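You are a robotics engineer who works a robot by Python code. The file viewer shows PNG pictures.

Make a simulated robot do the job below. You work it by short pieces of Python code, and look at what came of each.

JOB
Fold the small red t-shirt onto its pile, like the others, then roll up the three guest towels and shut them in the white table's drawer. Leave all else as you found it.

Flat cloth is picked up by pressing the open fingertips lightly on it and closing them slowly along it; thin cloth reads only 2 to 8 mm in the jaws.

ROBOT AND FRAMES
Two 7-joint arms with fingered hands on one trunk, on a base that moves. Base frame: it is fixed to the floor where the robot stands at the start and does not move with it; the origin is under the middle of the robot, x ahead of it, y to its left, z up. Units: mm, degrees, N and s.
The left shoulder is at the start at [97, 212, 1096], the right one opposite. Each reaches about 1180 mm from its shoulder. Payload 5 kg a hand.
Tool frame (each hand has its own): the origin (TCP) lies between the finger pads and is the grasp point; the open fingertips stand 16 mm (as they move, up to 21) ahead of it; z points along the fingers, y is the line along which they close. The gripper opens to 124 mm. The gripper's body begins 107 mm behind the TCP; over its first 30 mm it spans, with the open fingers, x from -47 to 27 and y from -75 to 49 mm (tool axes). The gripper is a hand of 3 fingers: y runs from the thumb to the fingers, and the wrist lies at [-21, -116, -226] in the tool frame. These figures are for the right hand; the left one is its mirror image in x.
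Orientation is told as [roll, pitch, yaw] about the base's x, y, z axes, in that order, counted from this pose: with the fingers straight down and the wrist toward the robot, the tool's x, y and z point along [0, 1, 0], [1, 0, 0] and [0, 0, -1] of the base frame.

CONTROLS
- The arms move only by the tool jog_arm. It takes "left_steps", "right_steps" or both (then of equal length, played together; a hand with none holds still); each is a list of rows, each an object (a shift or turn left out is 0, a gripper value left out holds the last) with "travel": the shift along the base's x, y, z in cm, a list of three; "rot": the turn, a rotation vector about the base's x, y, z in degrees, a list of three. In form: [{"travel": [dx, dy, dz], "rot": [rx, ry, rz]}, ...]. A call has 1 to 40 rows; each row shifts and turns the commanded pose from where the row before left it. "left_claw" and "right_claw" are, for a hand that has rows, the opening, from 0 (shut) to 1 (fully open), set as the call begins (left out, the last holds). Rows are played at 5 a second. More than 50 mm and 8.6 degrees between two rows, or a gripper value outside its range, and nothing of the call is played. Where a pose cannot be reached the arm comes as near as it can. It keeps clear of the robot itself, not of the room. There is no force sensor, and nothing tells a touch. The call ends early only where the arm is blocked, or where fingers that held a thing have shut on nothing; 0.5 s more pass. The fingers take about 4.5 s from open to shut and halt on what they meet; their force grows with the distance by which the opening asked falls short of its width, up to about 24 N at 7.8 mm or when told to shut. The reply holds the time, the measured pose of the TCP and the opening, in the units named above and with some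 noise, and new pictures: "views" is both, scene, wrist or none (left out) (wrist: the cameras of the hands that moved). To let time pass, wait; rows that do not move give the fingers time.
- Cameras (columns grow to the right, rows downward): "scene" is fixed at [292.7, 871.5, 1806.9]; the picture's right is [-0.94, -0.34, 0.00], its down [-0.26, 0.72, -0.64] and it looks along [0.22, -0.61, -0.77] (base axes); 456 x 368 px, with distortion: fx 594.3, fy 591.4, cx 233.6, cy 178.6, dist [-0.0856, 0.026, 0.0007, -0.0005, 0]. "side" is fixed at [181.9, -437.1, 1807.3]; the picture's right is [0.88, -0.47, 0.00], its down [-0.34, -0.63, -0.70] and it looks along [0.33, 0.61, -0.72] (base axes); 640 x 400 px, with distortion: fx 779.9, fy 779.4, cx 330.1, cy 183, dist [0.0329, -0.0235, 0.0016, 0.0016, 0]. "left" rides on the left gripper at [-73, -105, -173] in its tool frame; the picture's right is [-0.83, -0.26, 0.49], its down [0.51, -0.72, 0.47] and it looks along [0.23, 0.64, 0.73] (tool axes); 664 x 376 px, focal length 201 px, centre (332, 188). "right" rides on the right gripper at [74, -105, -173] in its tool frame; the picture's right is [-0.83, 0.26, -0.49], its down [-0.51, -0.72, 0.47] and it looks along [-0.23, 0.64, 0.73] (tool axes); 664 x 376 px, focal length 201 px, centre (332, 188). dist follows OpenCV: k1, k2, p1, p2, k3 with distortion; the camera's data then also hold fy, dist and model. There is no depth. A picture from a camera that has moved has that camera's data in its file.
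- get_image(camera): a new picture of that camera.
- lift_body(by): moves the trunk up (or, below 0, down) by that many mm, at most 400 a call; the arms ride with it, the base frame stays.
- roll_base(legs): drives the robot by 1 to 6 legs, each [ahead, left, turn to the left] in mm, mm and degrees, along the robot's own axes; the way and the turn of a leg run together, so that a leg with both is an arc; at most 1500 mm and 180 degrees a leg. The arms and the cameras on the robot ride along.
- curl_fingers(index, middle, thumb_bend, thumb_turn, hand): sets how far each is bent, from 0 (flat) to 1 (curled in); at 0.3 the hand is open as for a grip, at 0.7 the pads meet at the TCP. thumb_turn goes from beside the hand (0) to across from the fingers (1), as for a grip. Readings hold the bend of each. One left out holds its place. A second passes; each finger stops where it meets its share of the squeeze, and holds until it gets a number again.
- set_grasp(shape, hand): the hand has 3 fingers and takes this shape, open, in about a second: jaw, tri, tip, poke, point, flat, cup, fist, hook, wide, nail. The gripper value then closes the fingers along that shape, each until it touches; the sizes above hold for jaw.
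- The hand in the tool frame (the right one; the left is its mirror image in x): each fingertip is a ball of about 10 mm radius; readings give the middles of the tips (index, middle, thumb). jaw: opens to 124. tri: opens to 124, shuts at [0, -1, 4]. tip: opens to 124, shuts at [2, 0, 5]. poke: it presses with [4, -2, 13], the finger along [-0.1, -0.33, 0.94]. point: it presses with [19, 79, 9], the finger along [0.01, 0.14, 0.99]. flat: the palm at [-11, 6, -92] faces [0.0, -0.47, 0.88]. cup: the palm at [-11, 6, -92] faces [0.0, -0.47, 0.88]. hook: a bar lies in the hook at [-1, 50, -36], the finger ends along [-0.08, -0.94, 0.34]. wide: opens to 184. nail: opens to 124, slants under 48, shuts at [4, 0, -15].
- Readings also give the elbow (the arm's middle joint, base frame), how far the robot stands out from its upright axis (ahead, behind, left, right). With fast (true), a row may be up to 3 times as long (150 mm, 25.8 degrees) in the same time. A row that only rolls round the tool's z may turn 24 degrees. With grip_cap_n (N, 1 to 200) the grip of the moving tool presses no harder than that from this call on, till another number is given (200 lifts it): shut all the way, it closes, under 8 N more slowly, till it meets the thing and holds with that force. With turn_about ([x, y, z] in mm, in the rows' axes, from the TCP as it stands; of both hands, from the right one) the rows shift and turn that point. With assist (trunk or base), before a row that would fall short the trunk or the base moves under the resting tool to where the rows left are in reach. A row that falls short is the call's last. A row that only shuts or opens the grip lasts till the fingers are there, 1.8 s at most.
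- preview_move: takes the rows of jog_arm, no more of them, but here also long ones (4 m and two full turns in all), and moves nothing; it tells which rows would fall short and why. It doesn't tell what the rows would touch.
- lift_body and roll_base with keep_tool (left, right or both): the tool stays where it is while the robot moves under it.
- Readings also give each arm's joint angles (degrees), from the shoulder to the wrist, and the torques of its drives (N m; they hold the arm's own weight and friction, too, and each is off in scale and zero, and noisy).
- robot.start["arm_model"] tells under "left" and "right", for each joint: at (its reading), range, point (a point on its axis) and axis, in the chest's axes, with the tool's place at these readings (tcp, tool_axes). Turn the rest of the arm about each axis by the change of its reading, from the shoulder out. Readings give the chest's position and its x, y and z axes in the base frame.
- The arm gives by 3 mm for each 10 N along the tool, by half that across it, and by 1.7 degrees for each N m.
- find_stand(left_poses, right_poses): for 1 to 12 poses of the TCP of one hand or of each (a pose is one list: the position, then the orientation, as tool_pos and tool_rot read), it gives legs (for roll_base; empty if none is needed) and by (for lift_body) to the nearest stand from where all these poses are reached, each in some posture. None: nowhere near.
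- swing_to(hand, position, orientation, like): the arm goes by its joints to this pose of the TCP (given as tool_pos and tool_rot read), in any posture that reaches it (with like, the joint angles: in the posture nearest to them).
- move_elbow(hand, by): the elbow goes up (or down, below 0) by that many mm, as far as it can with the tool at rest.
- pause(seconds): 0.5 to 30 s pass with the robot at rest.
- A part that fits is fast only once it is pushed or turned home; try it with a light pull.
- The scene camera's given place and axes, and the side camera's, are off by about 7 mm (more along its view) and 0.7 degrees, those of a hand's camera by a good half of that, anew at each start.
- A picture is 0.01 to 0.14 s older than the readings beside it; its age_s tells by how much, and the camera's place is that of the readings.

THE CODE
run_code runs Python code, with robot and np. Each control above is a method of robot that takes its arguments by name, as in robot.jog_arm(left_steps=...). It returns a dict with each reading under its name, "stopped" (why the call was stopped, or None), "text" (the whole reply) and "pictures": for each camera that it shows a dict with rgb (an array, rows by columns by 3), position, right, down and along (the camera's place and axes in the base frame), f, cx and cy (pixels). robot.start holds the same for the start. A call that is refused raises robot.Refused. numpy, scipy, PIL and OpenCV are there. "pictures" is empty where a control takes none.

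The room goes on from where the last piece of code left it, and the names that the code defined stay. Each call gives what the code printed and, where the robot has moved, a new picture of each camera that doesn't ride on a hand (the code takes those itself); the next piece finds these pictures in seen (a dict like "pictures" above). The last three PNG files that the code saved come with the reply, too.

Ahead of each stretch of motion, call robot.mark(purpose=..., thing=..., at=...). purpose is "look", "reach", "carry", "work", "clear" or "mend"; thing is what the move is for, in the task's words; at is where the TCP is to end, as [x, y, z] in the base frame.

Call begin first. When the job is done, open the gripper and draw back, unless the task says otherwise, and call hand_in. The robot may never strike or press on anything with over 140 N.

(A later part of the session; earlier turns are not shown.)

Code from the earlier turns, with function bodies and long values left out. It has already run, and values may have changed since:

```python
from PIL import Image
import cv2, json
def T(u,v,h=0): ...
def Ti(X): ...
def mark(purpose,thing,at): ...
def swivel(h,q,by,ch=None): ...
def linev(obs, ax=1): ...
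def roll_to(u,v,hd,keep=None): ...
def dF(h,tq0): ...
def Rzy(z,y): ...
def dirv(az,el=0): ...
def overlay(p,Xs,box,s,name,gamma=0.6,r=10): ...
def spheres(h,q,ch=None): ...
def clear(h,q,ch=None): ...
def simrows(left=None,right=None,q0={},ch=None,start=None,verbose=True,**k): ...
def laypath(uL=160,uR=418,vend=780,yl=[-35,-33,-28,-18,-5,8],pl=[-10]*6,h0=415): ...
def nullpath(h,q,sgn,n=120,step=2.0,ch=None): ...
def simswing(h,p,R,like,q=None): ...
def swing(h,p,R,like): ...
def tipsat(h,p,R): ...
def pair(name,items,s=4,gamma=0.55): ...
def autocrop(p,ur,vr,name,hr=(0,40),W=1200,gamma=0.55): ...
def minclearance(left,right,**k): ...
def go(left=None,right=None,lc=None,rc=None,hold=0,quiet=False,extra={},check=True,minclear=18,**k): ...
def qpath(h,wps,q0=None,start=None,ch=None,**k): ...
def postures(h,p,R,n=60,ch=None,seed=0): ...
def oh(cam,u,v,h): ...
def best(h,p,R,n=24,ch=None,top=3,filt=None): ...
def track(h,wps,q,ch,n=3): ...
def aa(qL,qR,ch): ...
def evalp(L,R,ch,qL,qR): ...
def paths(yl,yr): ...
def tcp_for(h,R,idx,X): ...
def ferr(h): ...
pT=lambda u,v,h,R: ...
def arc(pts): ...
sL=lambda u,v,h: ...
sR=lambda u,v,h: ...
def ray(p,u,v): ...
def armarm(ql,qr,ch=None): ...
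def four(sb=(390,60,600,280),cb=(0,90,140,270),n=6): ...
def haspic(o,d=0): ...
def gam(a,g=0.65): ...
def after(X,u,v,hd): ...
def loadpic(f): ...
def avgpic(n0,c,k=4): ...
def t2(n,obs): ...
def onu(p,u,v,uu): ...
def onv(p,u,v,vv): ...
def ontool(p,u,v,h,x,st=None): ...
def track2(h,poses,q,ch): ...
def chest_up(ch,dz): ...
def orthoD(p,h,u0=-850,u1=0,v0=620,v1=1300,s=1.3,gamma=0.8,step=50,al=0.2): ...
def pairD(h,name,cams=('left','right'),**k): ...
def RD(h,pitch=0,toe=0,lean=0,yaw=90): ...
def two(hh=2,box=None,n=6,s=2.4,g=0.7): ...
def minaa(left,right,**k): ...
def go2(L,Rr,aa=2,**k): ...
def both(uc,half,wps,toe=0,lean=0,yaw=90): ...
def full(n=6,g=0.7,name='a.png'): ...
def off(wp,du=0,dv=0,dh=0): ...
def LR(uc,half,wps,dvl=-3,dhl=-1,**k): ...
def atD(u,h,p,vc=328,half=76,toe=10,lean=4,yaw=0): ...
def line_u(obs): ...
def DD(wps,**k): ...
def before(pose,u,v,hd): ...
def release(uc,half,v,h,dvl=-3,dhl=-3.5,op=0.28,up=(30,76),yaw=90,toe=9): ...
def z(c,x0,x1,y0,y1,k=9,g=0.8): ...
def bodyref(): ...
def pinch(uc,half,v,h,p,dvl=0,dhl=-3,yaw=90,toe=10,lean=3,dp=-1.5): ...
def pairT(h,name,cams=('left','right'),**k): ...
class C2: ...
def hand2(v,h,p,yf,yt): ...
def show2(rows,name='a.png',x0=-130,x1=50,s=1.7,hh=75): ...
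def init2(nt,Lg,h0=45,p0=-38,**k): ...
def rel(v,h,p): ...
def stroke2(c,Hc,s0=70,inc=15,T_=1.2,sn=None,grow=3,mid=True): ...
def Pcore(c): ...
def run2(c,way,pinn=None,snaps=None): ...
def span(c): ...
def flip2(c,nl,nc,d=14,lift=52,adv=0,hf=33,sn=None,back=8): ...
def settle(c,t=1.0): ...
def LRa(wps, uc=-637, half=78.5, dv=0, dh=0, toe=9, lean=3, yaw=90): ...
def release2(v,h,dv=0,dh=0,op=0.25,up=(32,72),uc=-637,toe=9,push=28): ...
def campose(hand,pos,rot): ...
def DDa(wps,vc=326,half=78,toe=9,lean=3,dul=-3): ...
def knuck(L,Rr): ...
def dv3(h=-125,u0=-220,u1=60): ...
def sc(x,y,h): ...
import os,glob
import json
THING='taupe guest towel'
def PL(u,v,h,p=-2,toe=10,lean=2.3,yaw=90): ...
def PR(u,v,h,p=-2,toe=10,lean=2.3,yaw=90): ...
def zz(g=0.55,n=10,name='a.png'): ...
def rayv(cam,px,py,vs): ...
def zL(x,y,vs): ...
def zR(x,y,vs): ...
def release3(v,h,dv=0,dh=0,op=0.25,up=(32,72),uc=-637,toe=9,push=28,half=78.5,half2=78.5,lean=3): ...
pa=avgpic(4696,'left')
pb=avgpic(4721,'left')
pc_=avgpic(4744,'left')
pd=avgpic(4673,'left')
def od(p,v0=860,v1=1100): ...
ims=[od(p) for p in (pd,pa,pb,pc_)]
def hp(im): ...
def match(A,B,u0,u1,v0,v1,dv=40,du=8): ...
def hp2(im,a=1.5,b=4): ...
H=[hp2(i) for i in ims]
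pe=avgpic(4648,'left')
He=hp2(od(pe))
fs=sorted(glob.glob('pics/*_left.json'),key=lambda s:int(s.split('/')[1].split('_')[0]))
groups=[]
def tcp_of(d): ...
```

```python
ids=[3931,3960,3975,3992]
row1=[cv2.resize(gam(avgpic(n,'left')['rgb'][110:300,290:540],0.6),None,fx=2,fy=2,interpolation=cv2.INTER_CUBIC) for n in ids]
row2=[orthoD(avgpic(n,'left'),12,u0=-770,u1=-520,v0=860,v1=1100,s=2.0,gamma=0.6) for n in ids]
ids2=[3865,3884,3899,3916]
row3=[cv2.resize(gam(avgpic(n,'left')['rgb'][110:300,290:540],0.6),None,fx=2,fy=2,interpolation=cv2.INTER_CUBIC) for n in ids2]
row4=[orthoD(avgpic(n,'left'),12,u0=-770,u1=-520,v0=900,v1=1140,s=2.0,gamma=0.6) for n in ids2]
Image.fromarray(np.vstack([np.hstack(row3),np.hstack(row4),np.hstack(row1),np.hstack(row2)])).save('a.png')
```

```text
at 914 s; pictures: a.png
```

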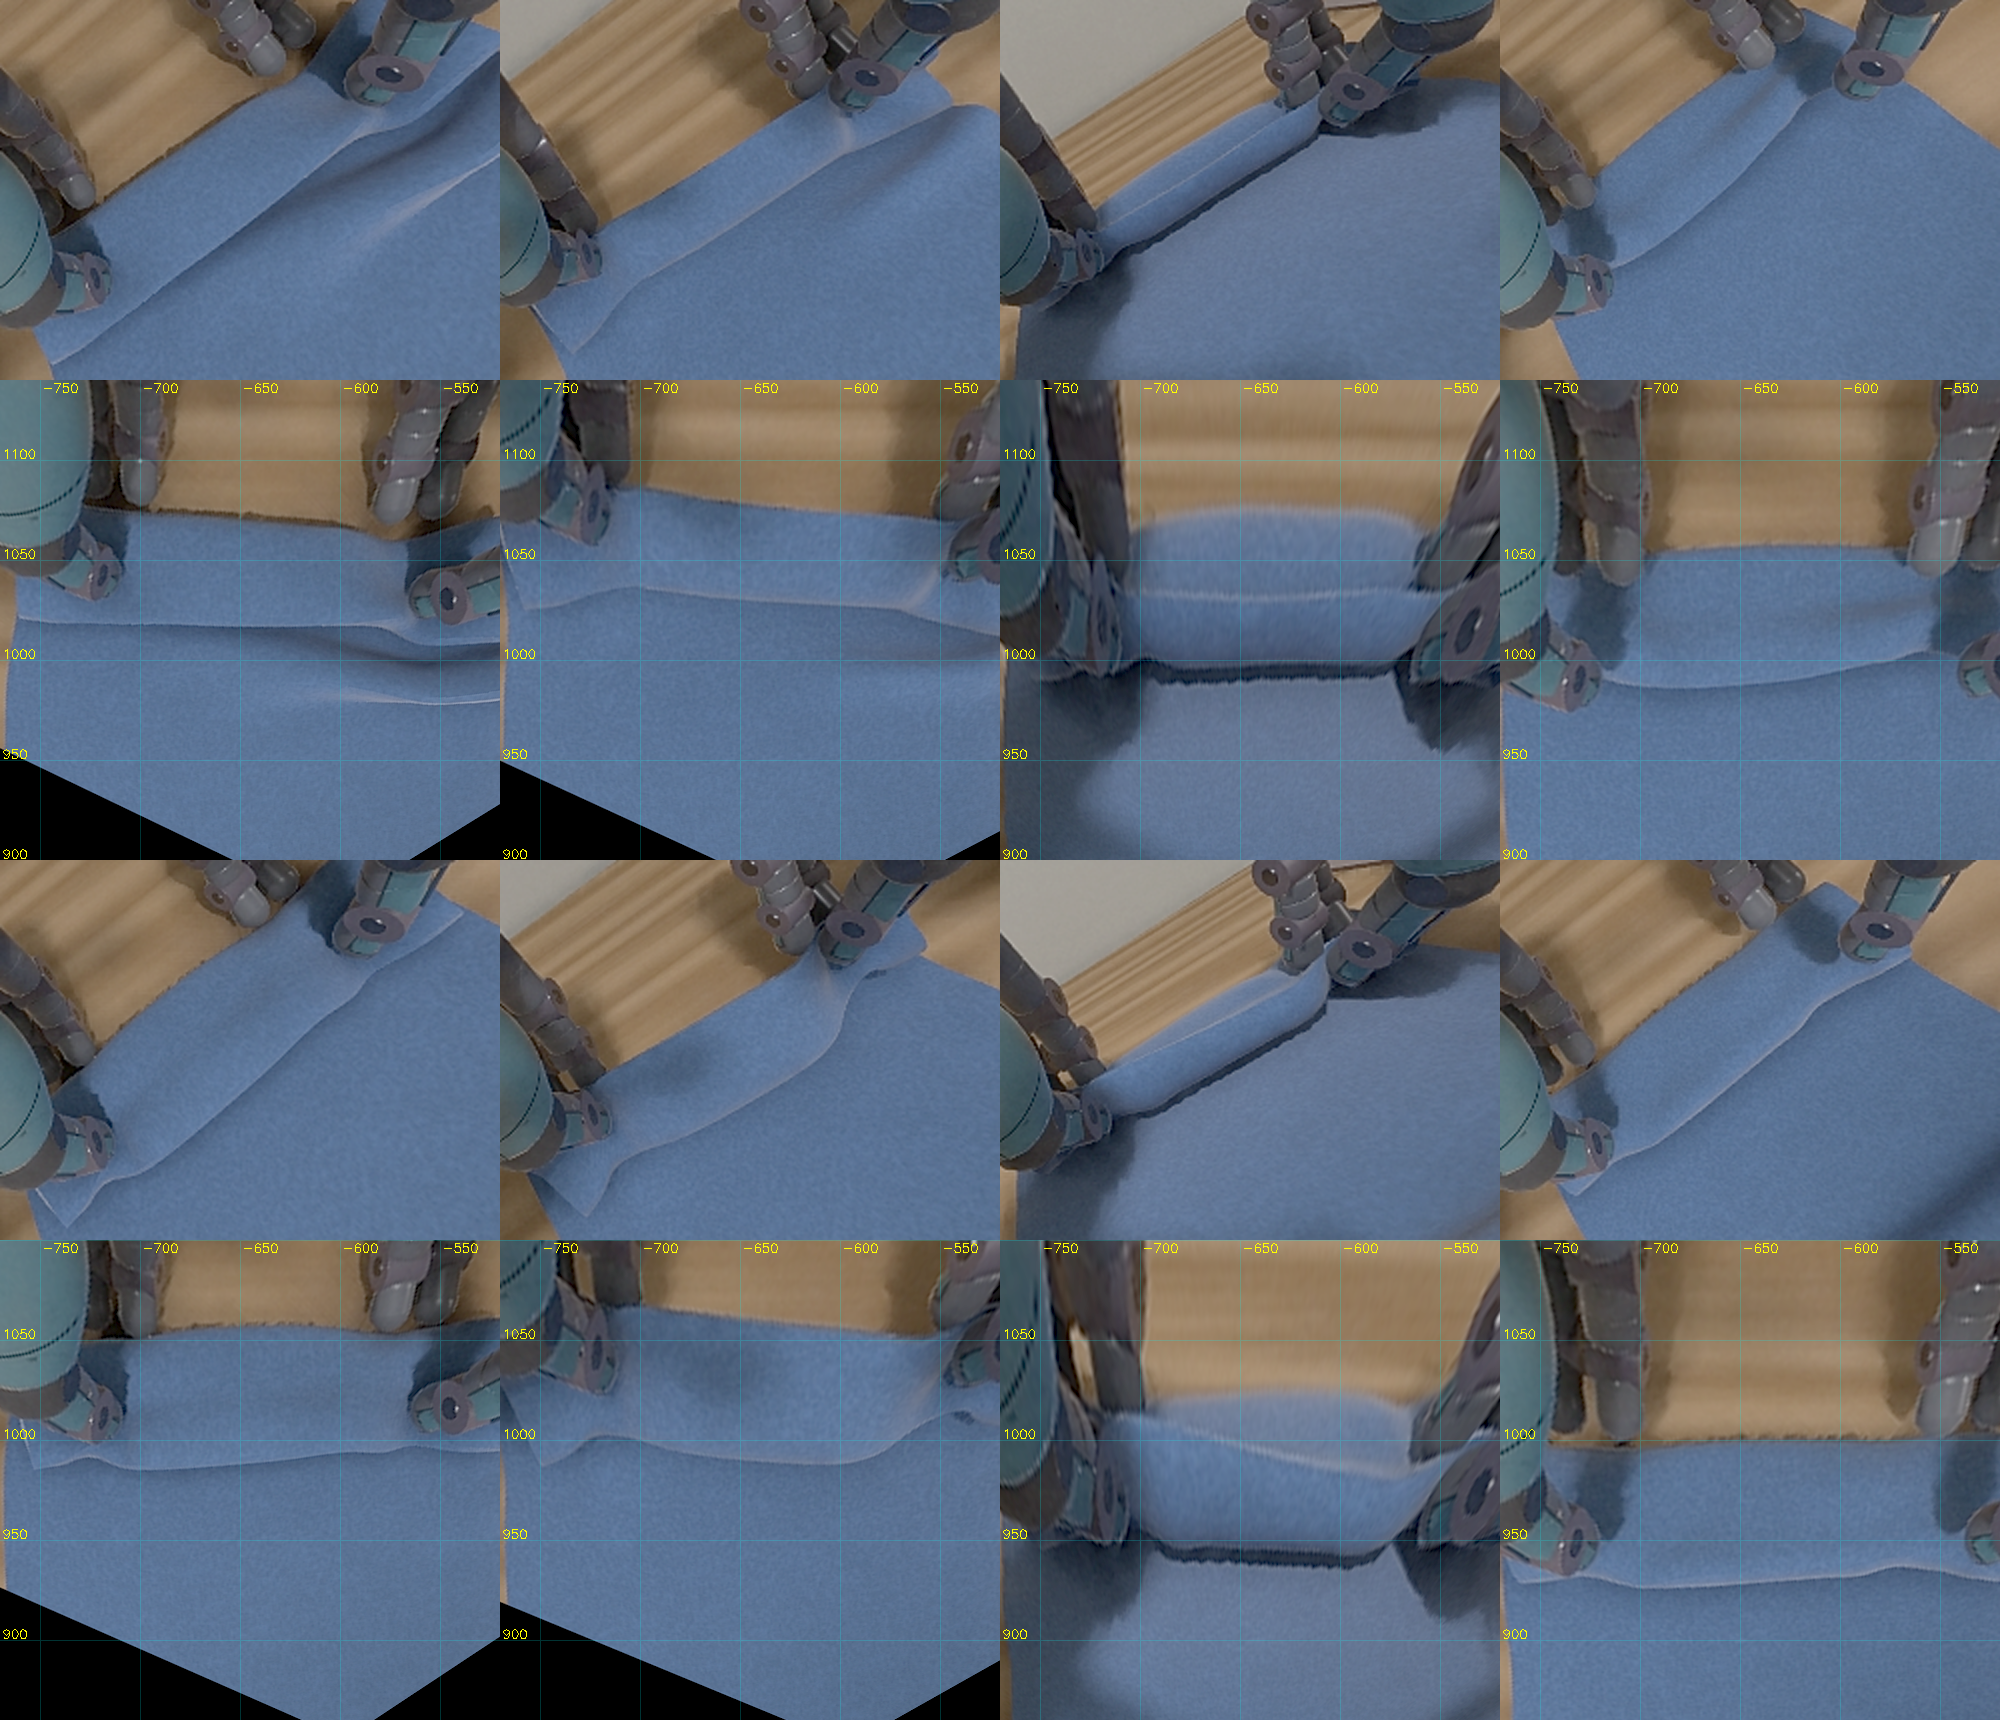

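```python
release3(994,41,dv=-4,op=0.27,push=33,uc=-640,toe=9,up=(20,74))
zz()
pairD(18,'b.png',u0=-810,u1=-460,v0=820,v1=1100,s=2.2,gamma=0.55)
```

```text
t 917.2 rows 5 clear (99, 'hand', 'desk', 'left', 0)
left T [-717.7  980.2   72. ] base [-376.7  754.   848. ] rot [-3.1, 7.1, 92.4] err [ 0.9 -0.6  0.7] 0.2 w 32.2 
   tips [[-8.4, 26.0, 5.0], [15.9, 26.2, 5.2], [0.1, -28.5, 4.1]] tip h [64.3 62.8 71.5] 
   q [78.6, 36.9, -79.8, 91.3, 45.8, -61.5, 53.5] tq [35.11, 3.33, 23.87, 6.24, -0.26, 0.86, 0.16] elb [-680.9, 323.9, 1149.0]
right T [-562.7  978.3   74.1] base [-224.5  783.9  850.1] rot [3.0, 7.1, 111.3] err [-1.1 -0.2  0.1] 0.1 w 34.1 
   tips [[7.7, 26.8, 5.0], [-15.8, 26.7, 4.8], [0.5, -27.9, 3.9]] tip h [66.2 65.2 73.7] 
   q [65.5, 30.0, -59.6, 90.2, 38.1, -70.6, 41.3] tq [55.64, 7.26, 19.85, 13.19, -0.5, 0.91, -0.29] elb [203.0, 465.1, 1064.0]
at 917 s; pictures: scene, side, a.png, b.png
```

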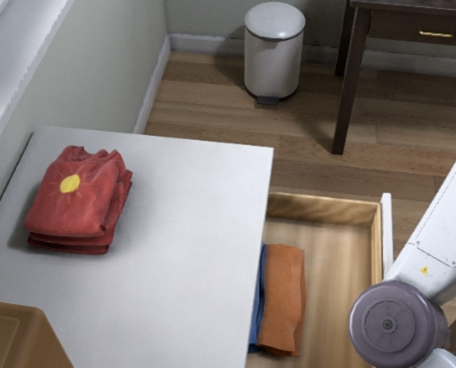

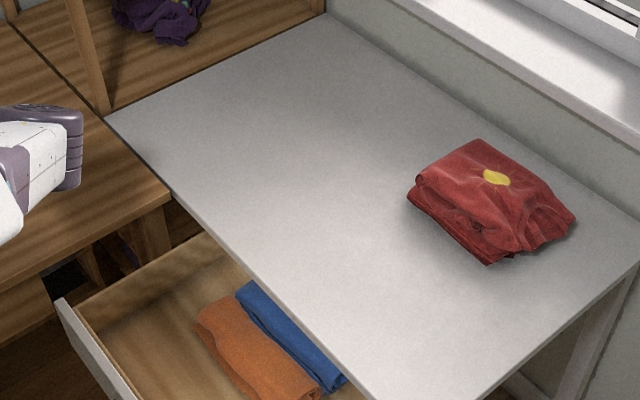

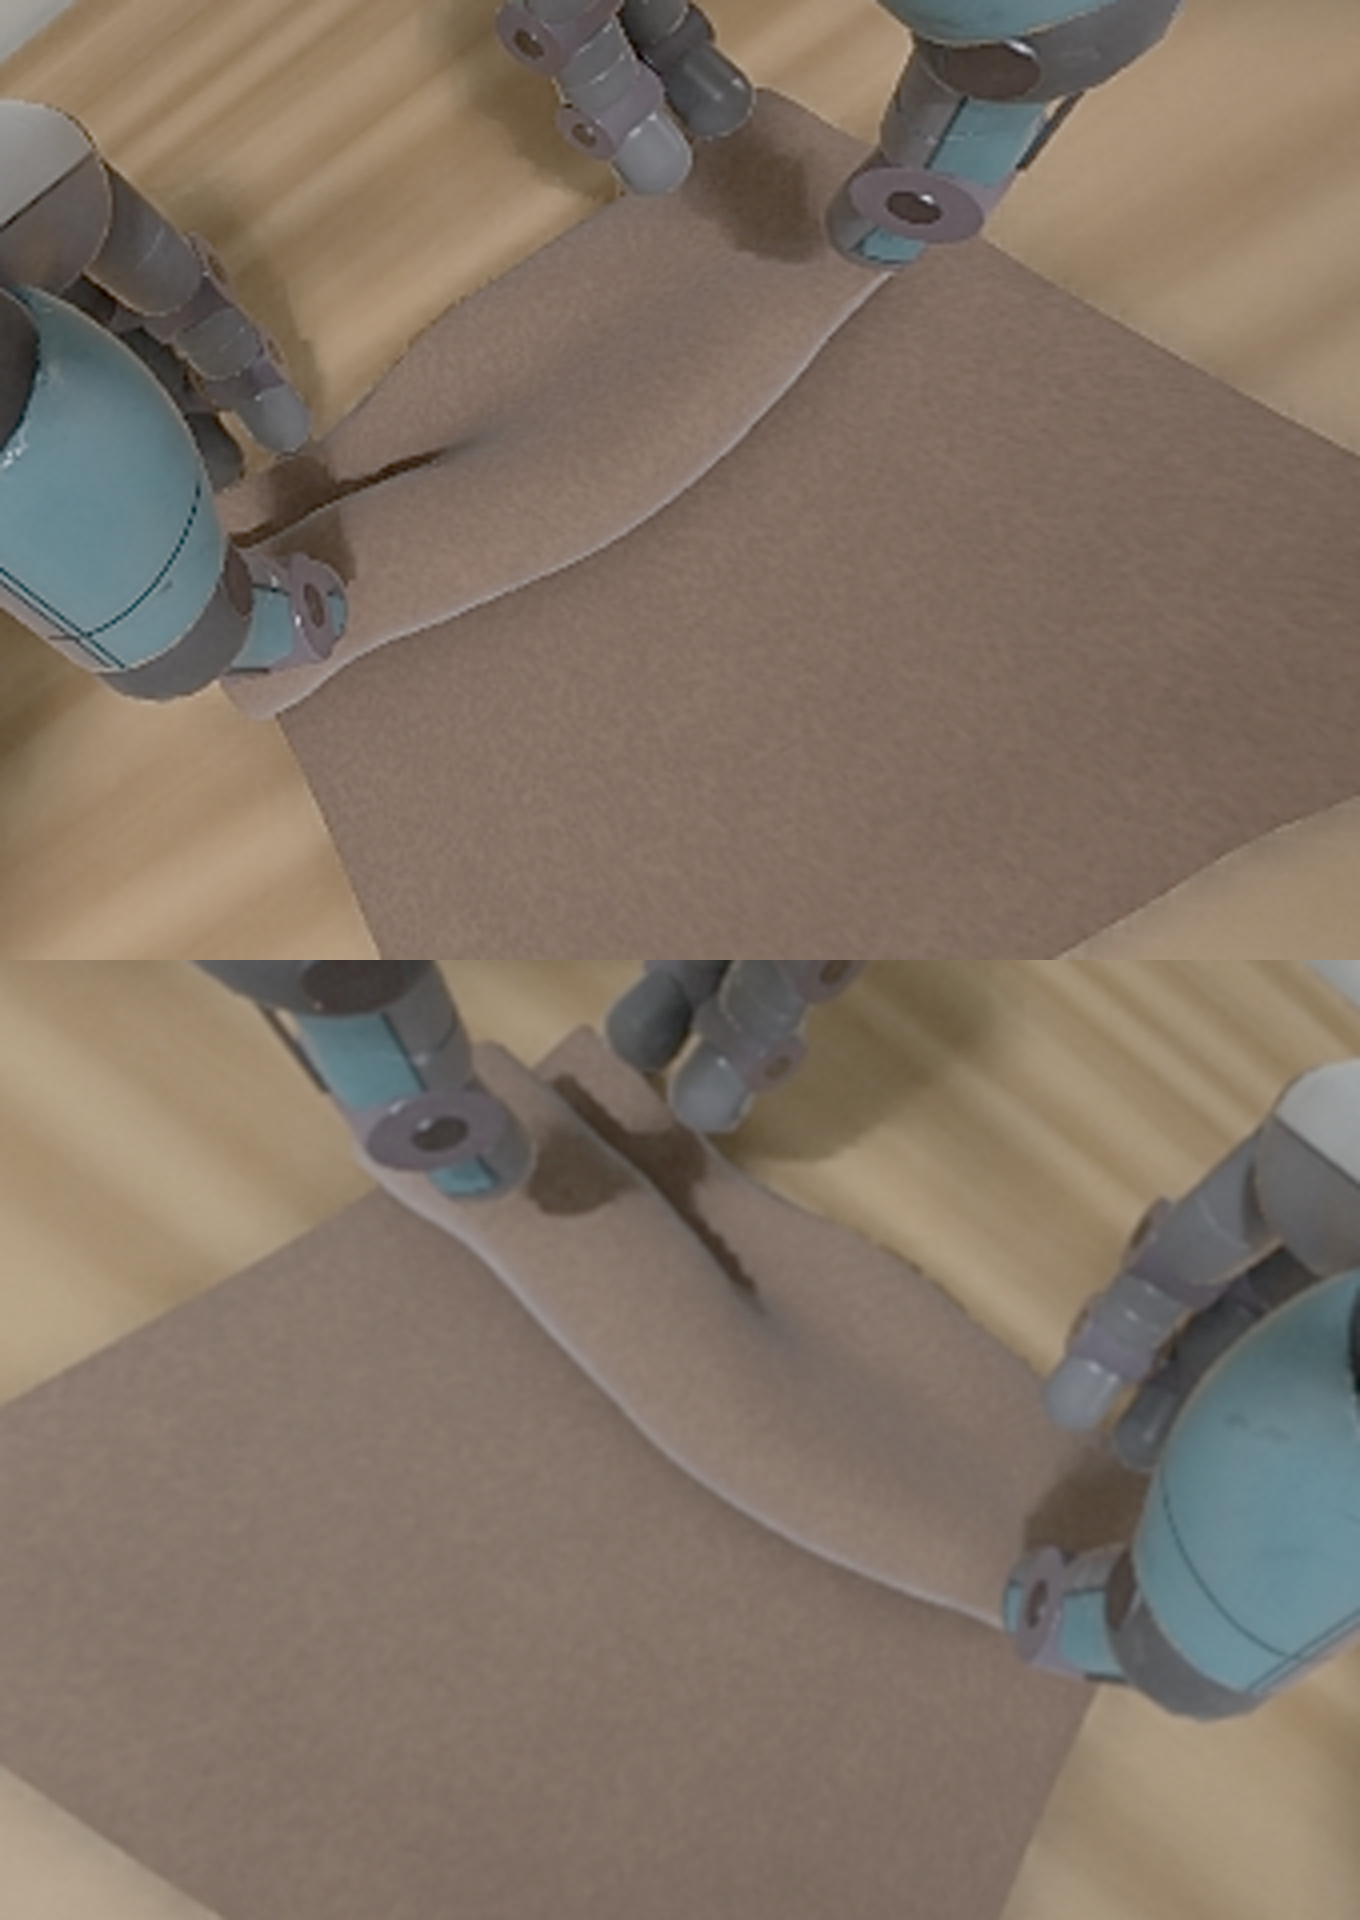

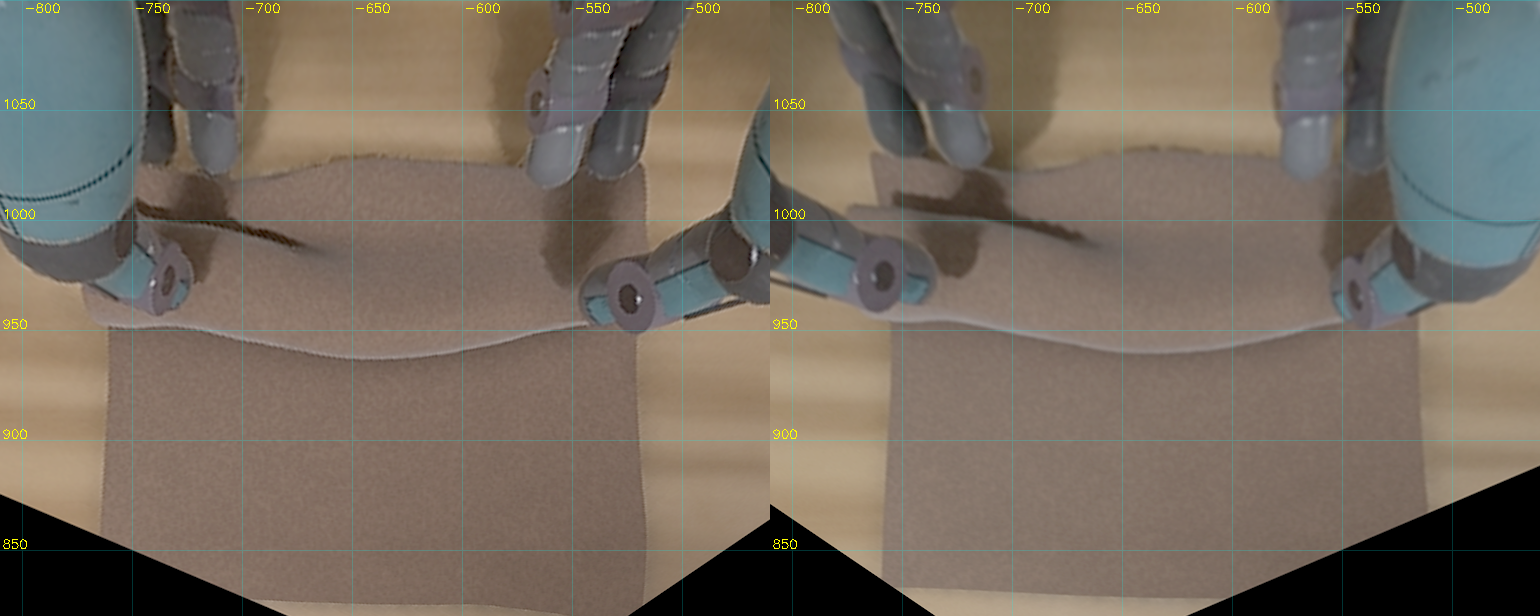

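```python
L,Rr=LRa([(925,66,3),(876,42,-2)],uc=-637.5,half=80,dv=-3,toe=10,lean=2.3)
mark('mend',THING,Rr[-1][0])
go2(L,Rr,aa=-10,v=18,lc=0.285,rc=0.285)
zz()
pairD(8,'b.png',u0=-810,u1=-460,v0=780,v1=1060,s=2.2,gamma=0.55)
```

```text
t 919.3 rows 8 clear (93, 'hand', 'desk', 'left', 7)
left T [-717.8  875.8   39.9] base [-355.3  651.8  815.9] rot [-2.1, -2.0, 91.8] err [-0.2 -0.2  0.6] 0.2 w 33.5 
   tips [[-8.0, 26.7, 5.2], [16.0, 27.4, 4.9], [0.1, -28.5, 4.1]] tip h [35.9 35.4 34.8] 
   q [69.2, 44.4, -81.1, 109.6, 23.7, -61.7, 68.6] tq [28.59, 4.9, 20.94, 9.26, -0.55, 0.64, 0.09] elb [-718.1, 251.0, 1114.0]
right T [-558.2  873.4   42. ] base [-198.6  682.2  818. ] rot [2.2, -1.9, 111.6] err [-0.7  0.3  0. ] 0.3 w 35.6 
   tips [[8.2, 27.5, 5.0], [-16.3, 27.0, 5.5], [-0.2, -29.0, 4.9]] tip h [38.2 36.8 36.1] 
   q [53.8, 38.3, -60.8, 108.9, 21.8, -67.1, 52.9] tq [44.06, 10.47, 18.88, 14.52, -0.63, 0.86, -0.27] elb [277.1, 393.8, 1028.8]
at 919 s; pictures: scene, side, a.png, b.png
```

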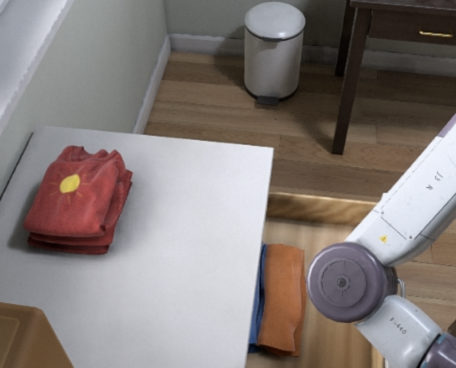

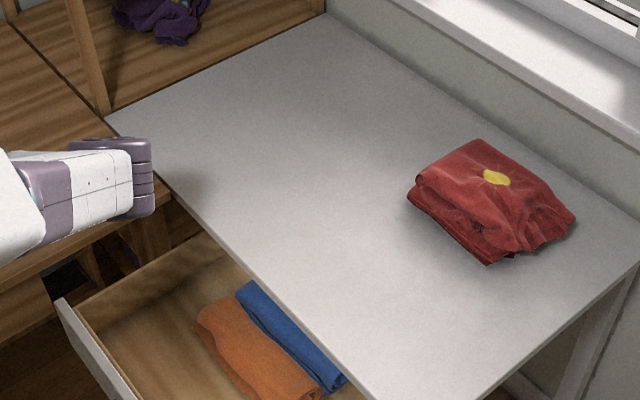

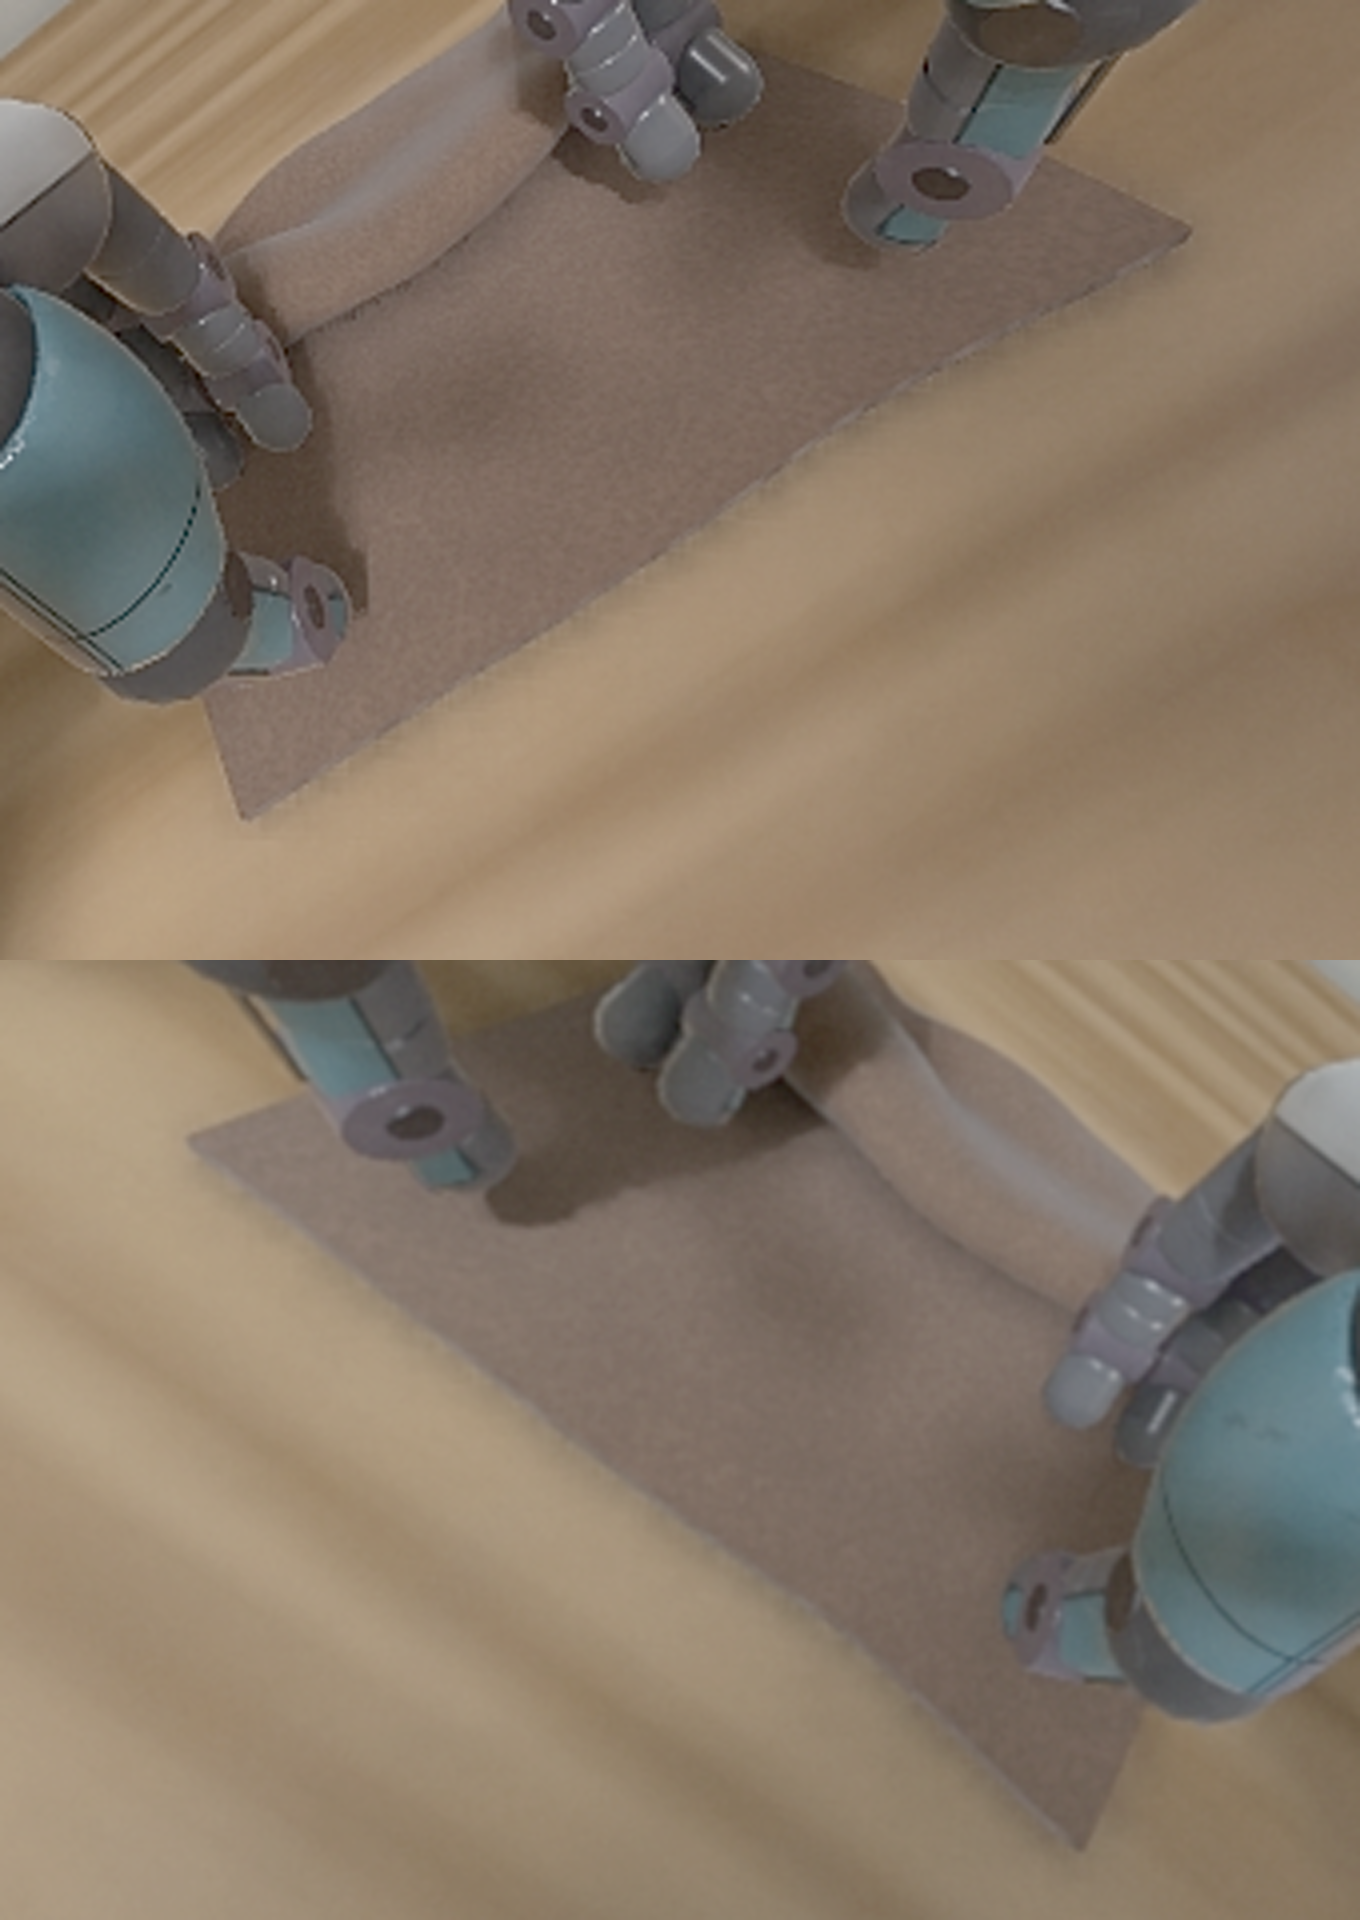

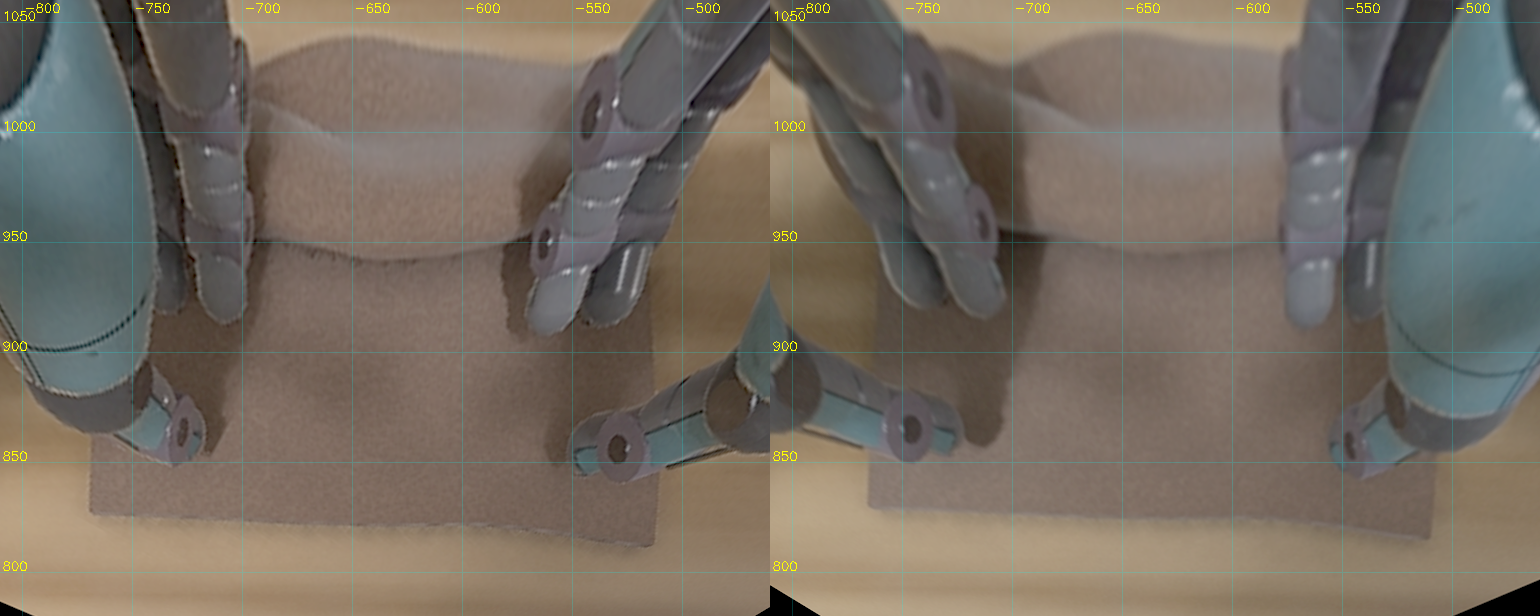

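```python
L,Rr=LRa([(876,28,-2),(876,20.6,-2)],uc=-639,half=80,dv=-5,toe=10,lean=2.3)
mark('reach',THING,Rr[-1][0])
go2(L,Rr,aa=-10,v=8,quiet=False)
go2(L[-1:],Rr[-1:],aa=-10,n=2,hold=5,lc=0,rc=0)
L,Rr=LRa([(876,36,-2),(870,70,-2)],uc=-639,half=80,dv=-3,toe=9.5,lean=2.3)
mark('mend',THING,T(-557,795,400))
go2(L,Rr,aa=-10,v=13)
zz()
```

```text
t 920.7 rows 5 clear (72, 'hand', 'desk', 'left', 4)
left T [-718.8  875.2   21. ] base [-356.2  651.   797. ] rot [-2.2, -1.9, 91.8] err [ 0.3 -0.7  3.1] 0.1 w 33.8 
   tips [[-8.0, 26.7, 5.2], [16.0, 27.4, 4.9], [0.4, -27.3, 3.5]] tip h [17.  16.4 16.6] 
   q [68.5, 43.9, -82.3, 107.8, 22.6, -60.0, 69.3] tq [26.85, 4.54, 18.37, 7.11, -0.21, 0.46, 0.05] elb [-715.0, 250.1, 1108.9]
right T [-560.4  870.6   23.3] base [-200.2  679.   799.3] rot [2.2, -1.8, 111.6] err [-1.3 -0.7  2.7] 0.3 w 36.0 
   tips [[8.2, 27.5, 5.0], [-16.3, 27.0, 5.5], [0.3, -27.1, 3.2]] tip h [19.5 18.  19.3] 
   q [53.2, 38.0, -62.0, 107.4, 20.6, -65.4, 53.6] tq [38.65, 11.59, 16.16, 11.98, -0.35, 0.48, -0.34] elb [275.0, 391.1, 1025.0]
t 924.0 rows 7 clear (72, 'hand', 'desk', 'left', 0)
left T [-717.3  874.8   20.7] base [-354.6  650.9  796.7] rot [-2.3, -2.0, 91.8] err [ 1.9 -0.8  2.8] 0.0 w 0.0 
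   tips [[-7.1, 5.6, 5.3], [15.5, 3.4, 3.8], [1.2, -13.9, 4.5]] tip h [15.9 16.4 15.7] 
   q [68.5, 43.9, -82.2, 107.9, 22.5, -59.9, 69.4] tq [27.03, 6.49, 19.56, 5.84, -0.64, -0.11, -0.09] elb [-715.0, 250.1, 1108.9]
right T [-560.5  870.9   23.7] base [-200.4  679.3  799.7] rot [2.2, -1.9, 111.6] err [-1.5 -0.4  3.1] 0.3 w 0.0 
   tips [[8.7, 5.2, 6.1], [-14.8, 4.5, 5.1], [1.1, -12.1, 5.2]] tip h [18.1 18.2 18.1] 
   q [53.3, 38.0, -62.0, 107.5, 20.6, -65.4, 53.6] tq [38.34, 12.09, 16.0, 11.8, -0.3, 0.35, -0.27] elb [275.0, 391.1, 1025.0]
t 925.7 rows 6 clear (76, 'hand', 'desk', 'left', 0)
left T [-718.2  869.2   68. ] base [-354.4  645.2  844. ] rot [-2.3, -2.0, 92.3] err [ 0.9 -0.7  0.7] 0.0 w 0.0 
   tips [[-7.1, 5.6, 5.3], [15.5, 3.4, 3.8], [1.2, -13.9, 4.5]] tip h [63.2 63.7 63. ] 
   q [71.1, 45.6, -80.9, 112.8, 25.6, -64.2, 69.2] tq [29.36, 6.0, 22.2, 7.26, -0.63, 0.47, 0.0] elb [-726.0, 251.0, 1127.2]
right T [-559.9  867.5   69.6] base [-199.1  676.1  845.6] rot [2.3, -2.0, 111.4] err [-1.   0.3 -0.4] 0.1 w 0.0 
   tips [[8.7, 5.2, 6.1], [-15.5, 2.4, 4.3], [1.1, -12.1, 5.2]] tip h [64.  64.8 64. ] 
   q [54.9, 38.9, -60.1, 111.9, 23.0, -70.1, 53.5] tq [44.4, 12.71, 19.18, 13.71, -0.86, 0.38, -0.29] elb [281.1, 398.9, 1036.0]
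at 926 s; pictures: scene, side, a.png
```

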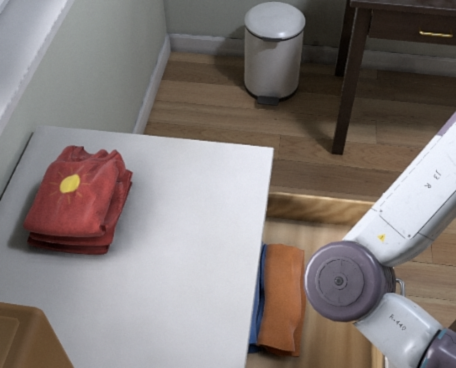

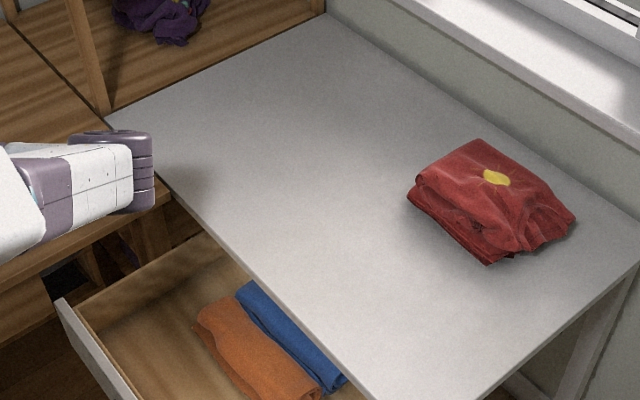

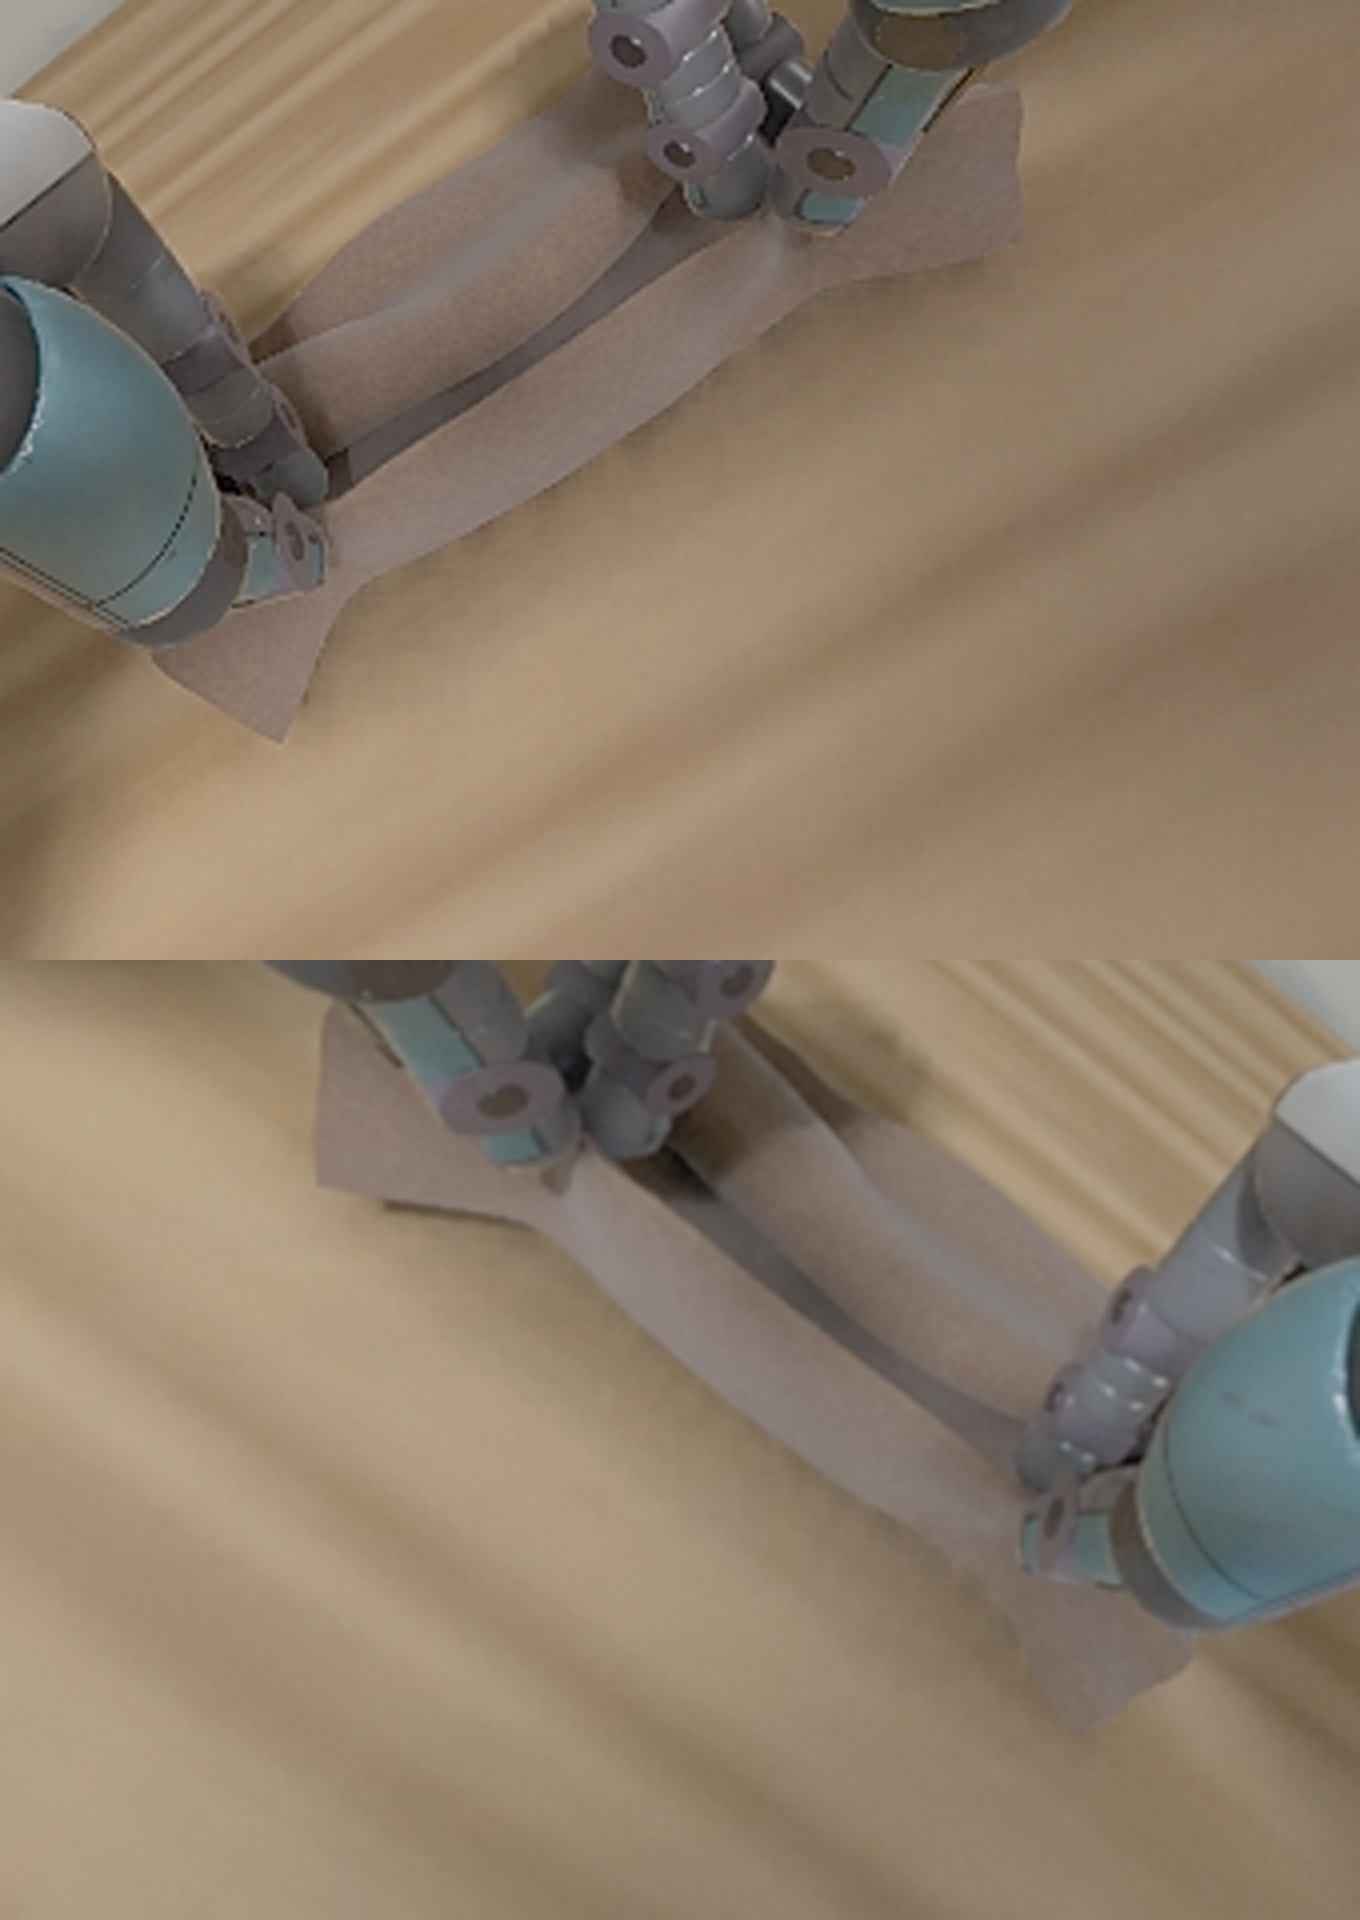

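```python
L,Rr=LRa([(845,200,-2),(812,330,-3),(795,403,-3)],uc=-638,half=80,dv=0,toe=9,lean=2.4)
mark('mend',THING,Rr[-1][0])
go2(L,Rr,aa=-10,v=28)
full(g=0.6)
```

```text
t 929.3 rows 14 clear (132, 'hand', 'desk', 'left', 0)
left T [-717.5  794.7  400.4] base [-338.4  572.5 1176.4] rot [-2.5, -3.2, 92.9] err [ 0.5 -0.2  0.1] 0.2 w 0.0 
   tips [[-5.4, 6.4, 5.5], [15.5, 3.4, 3.8], [1.2, -13.9, 4.5]] tip h [395.5 396.1 395.1] 
   q [93.1, 49.2, -65.7, 133.7, 55.2, -91.3, 70.2] tq [27.75, 2.83, 20.88, -2.52, -0.96, 0.32, 0.04] elb [-755.9, 280.9, 1269.1]
right T [-559.1  794.8  402.1] base [-183.4  605.1 1178.1] rot [2.3, -2.8, 110.6] err [-1.1 -0.4 -0.9] 0.3 w 0.0 
   tips [[8.7, 5.2, 6.1], [-15.5, 2.4, 4.3], [1.1, -12.1, 5.2]] tip h [396.6 397.3 396.4] 
   q [76.8, 38.6, -46.6, 132.2, 48.8, -103.7, 58.9] tq [47.3, 9.3, 18.79, 2.88, -1.07, 0.47, -0.25] elb [264.9, 491.9, 1162.0]
at 934 s; pictures: scene, side, a.png
```

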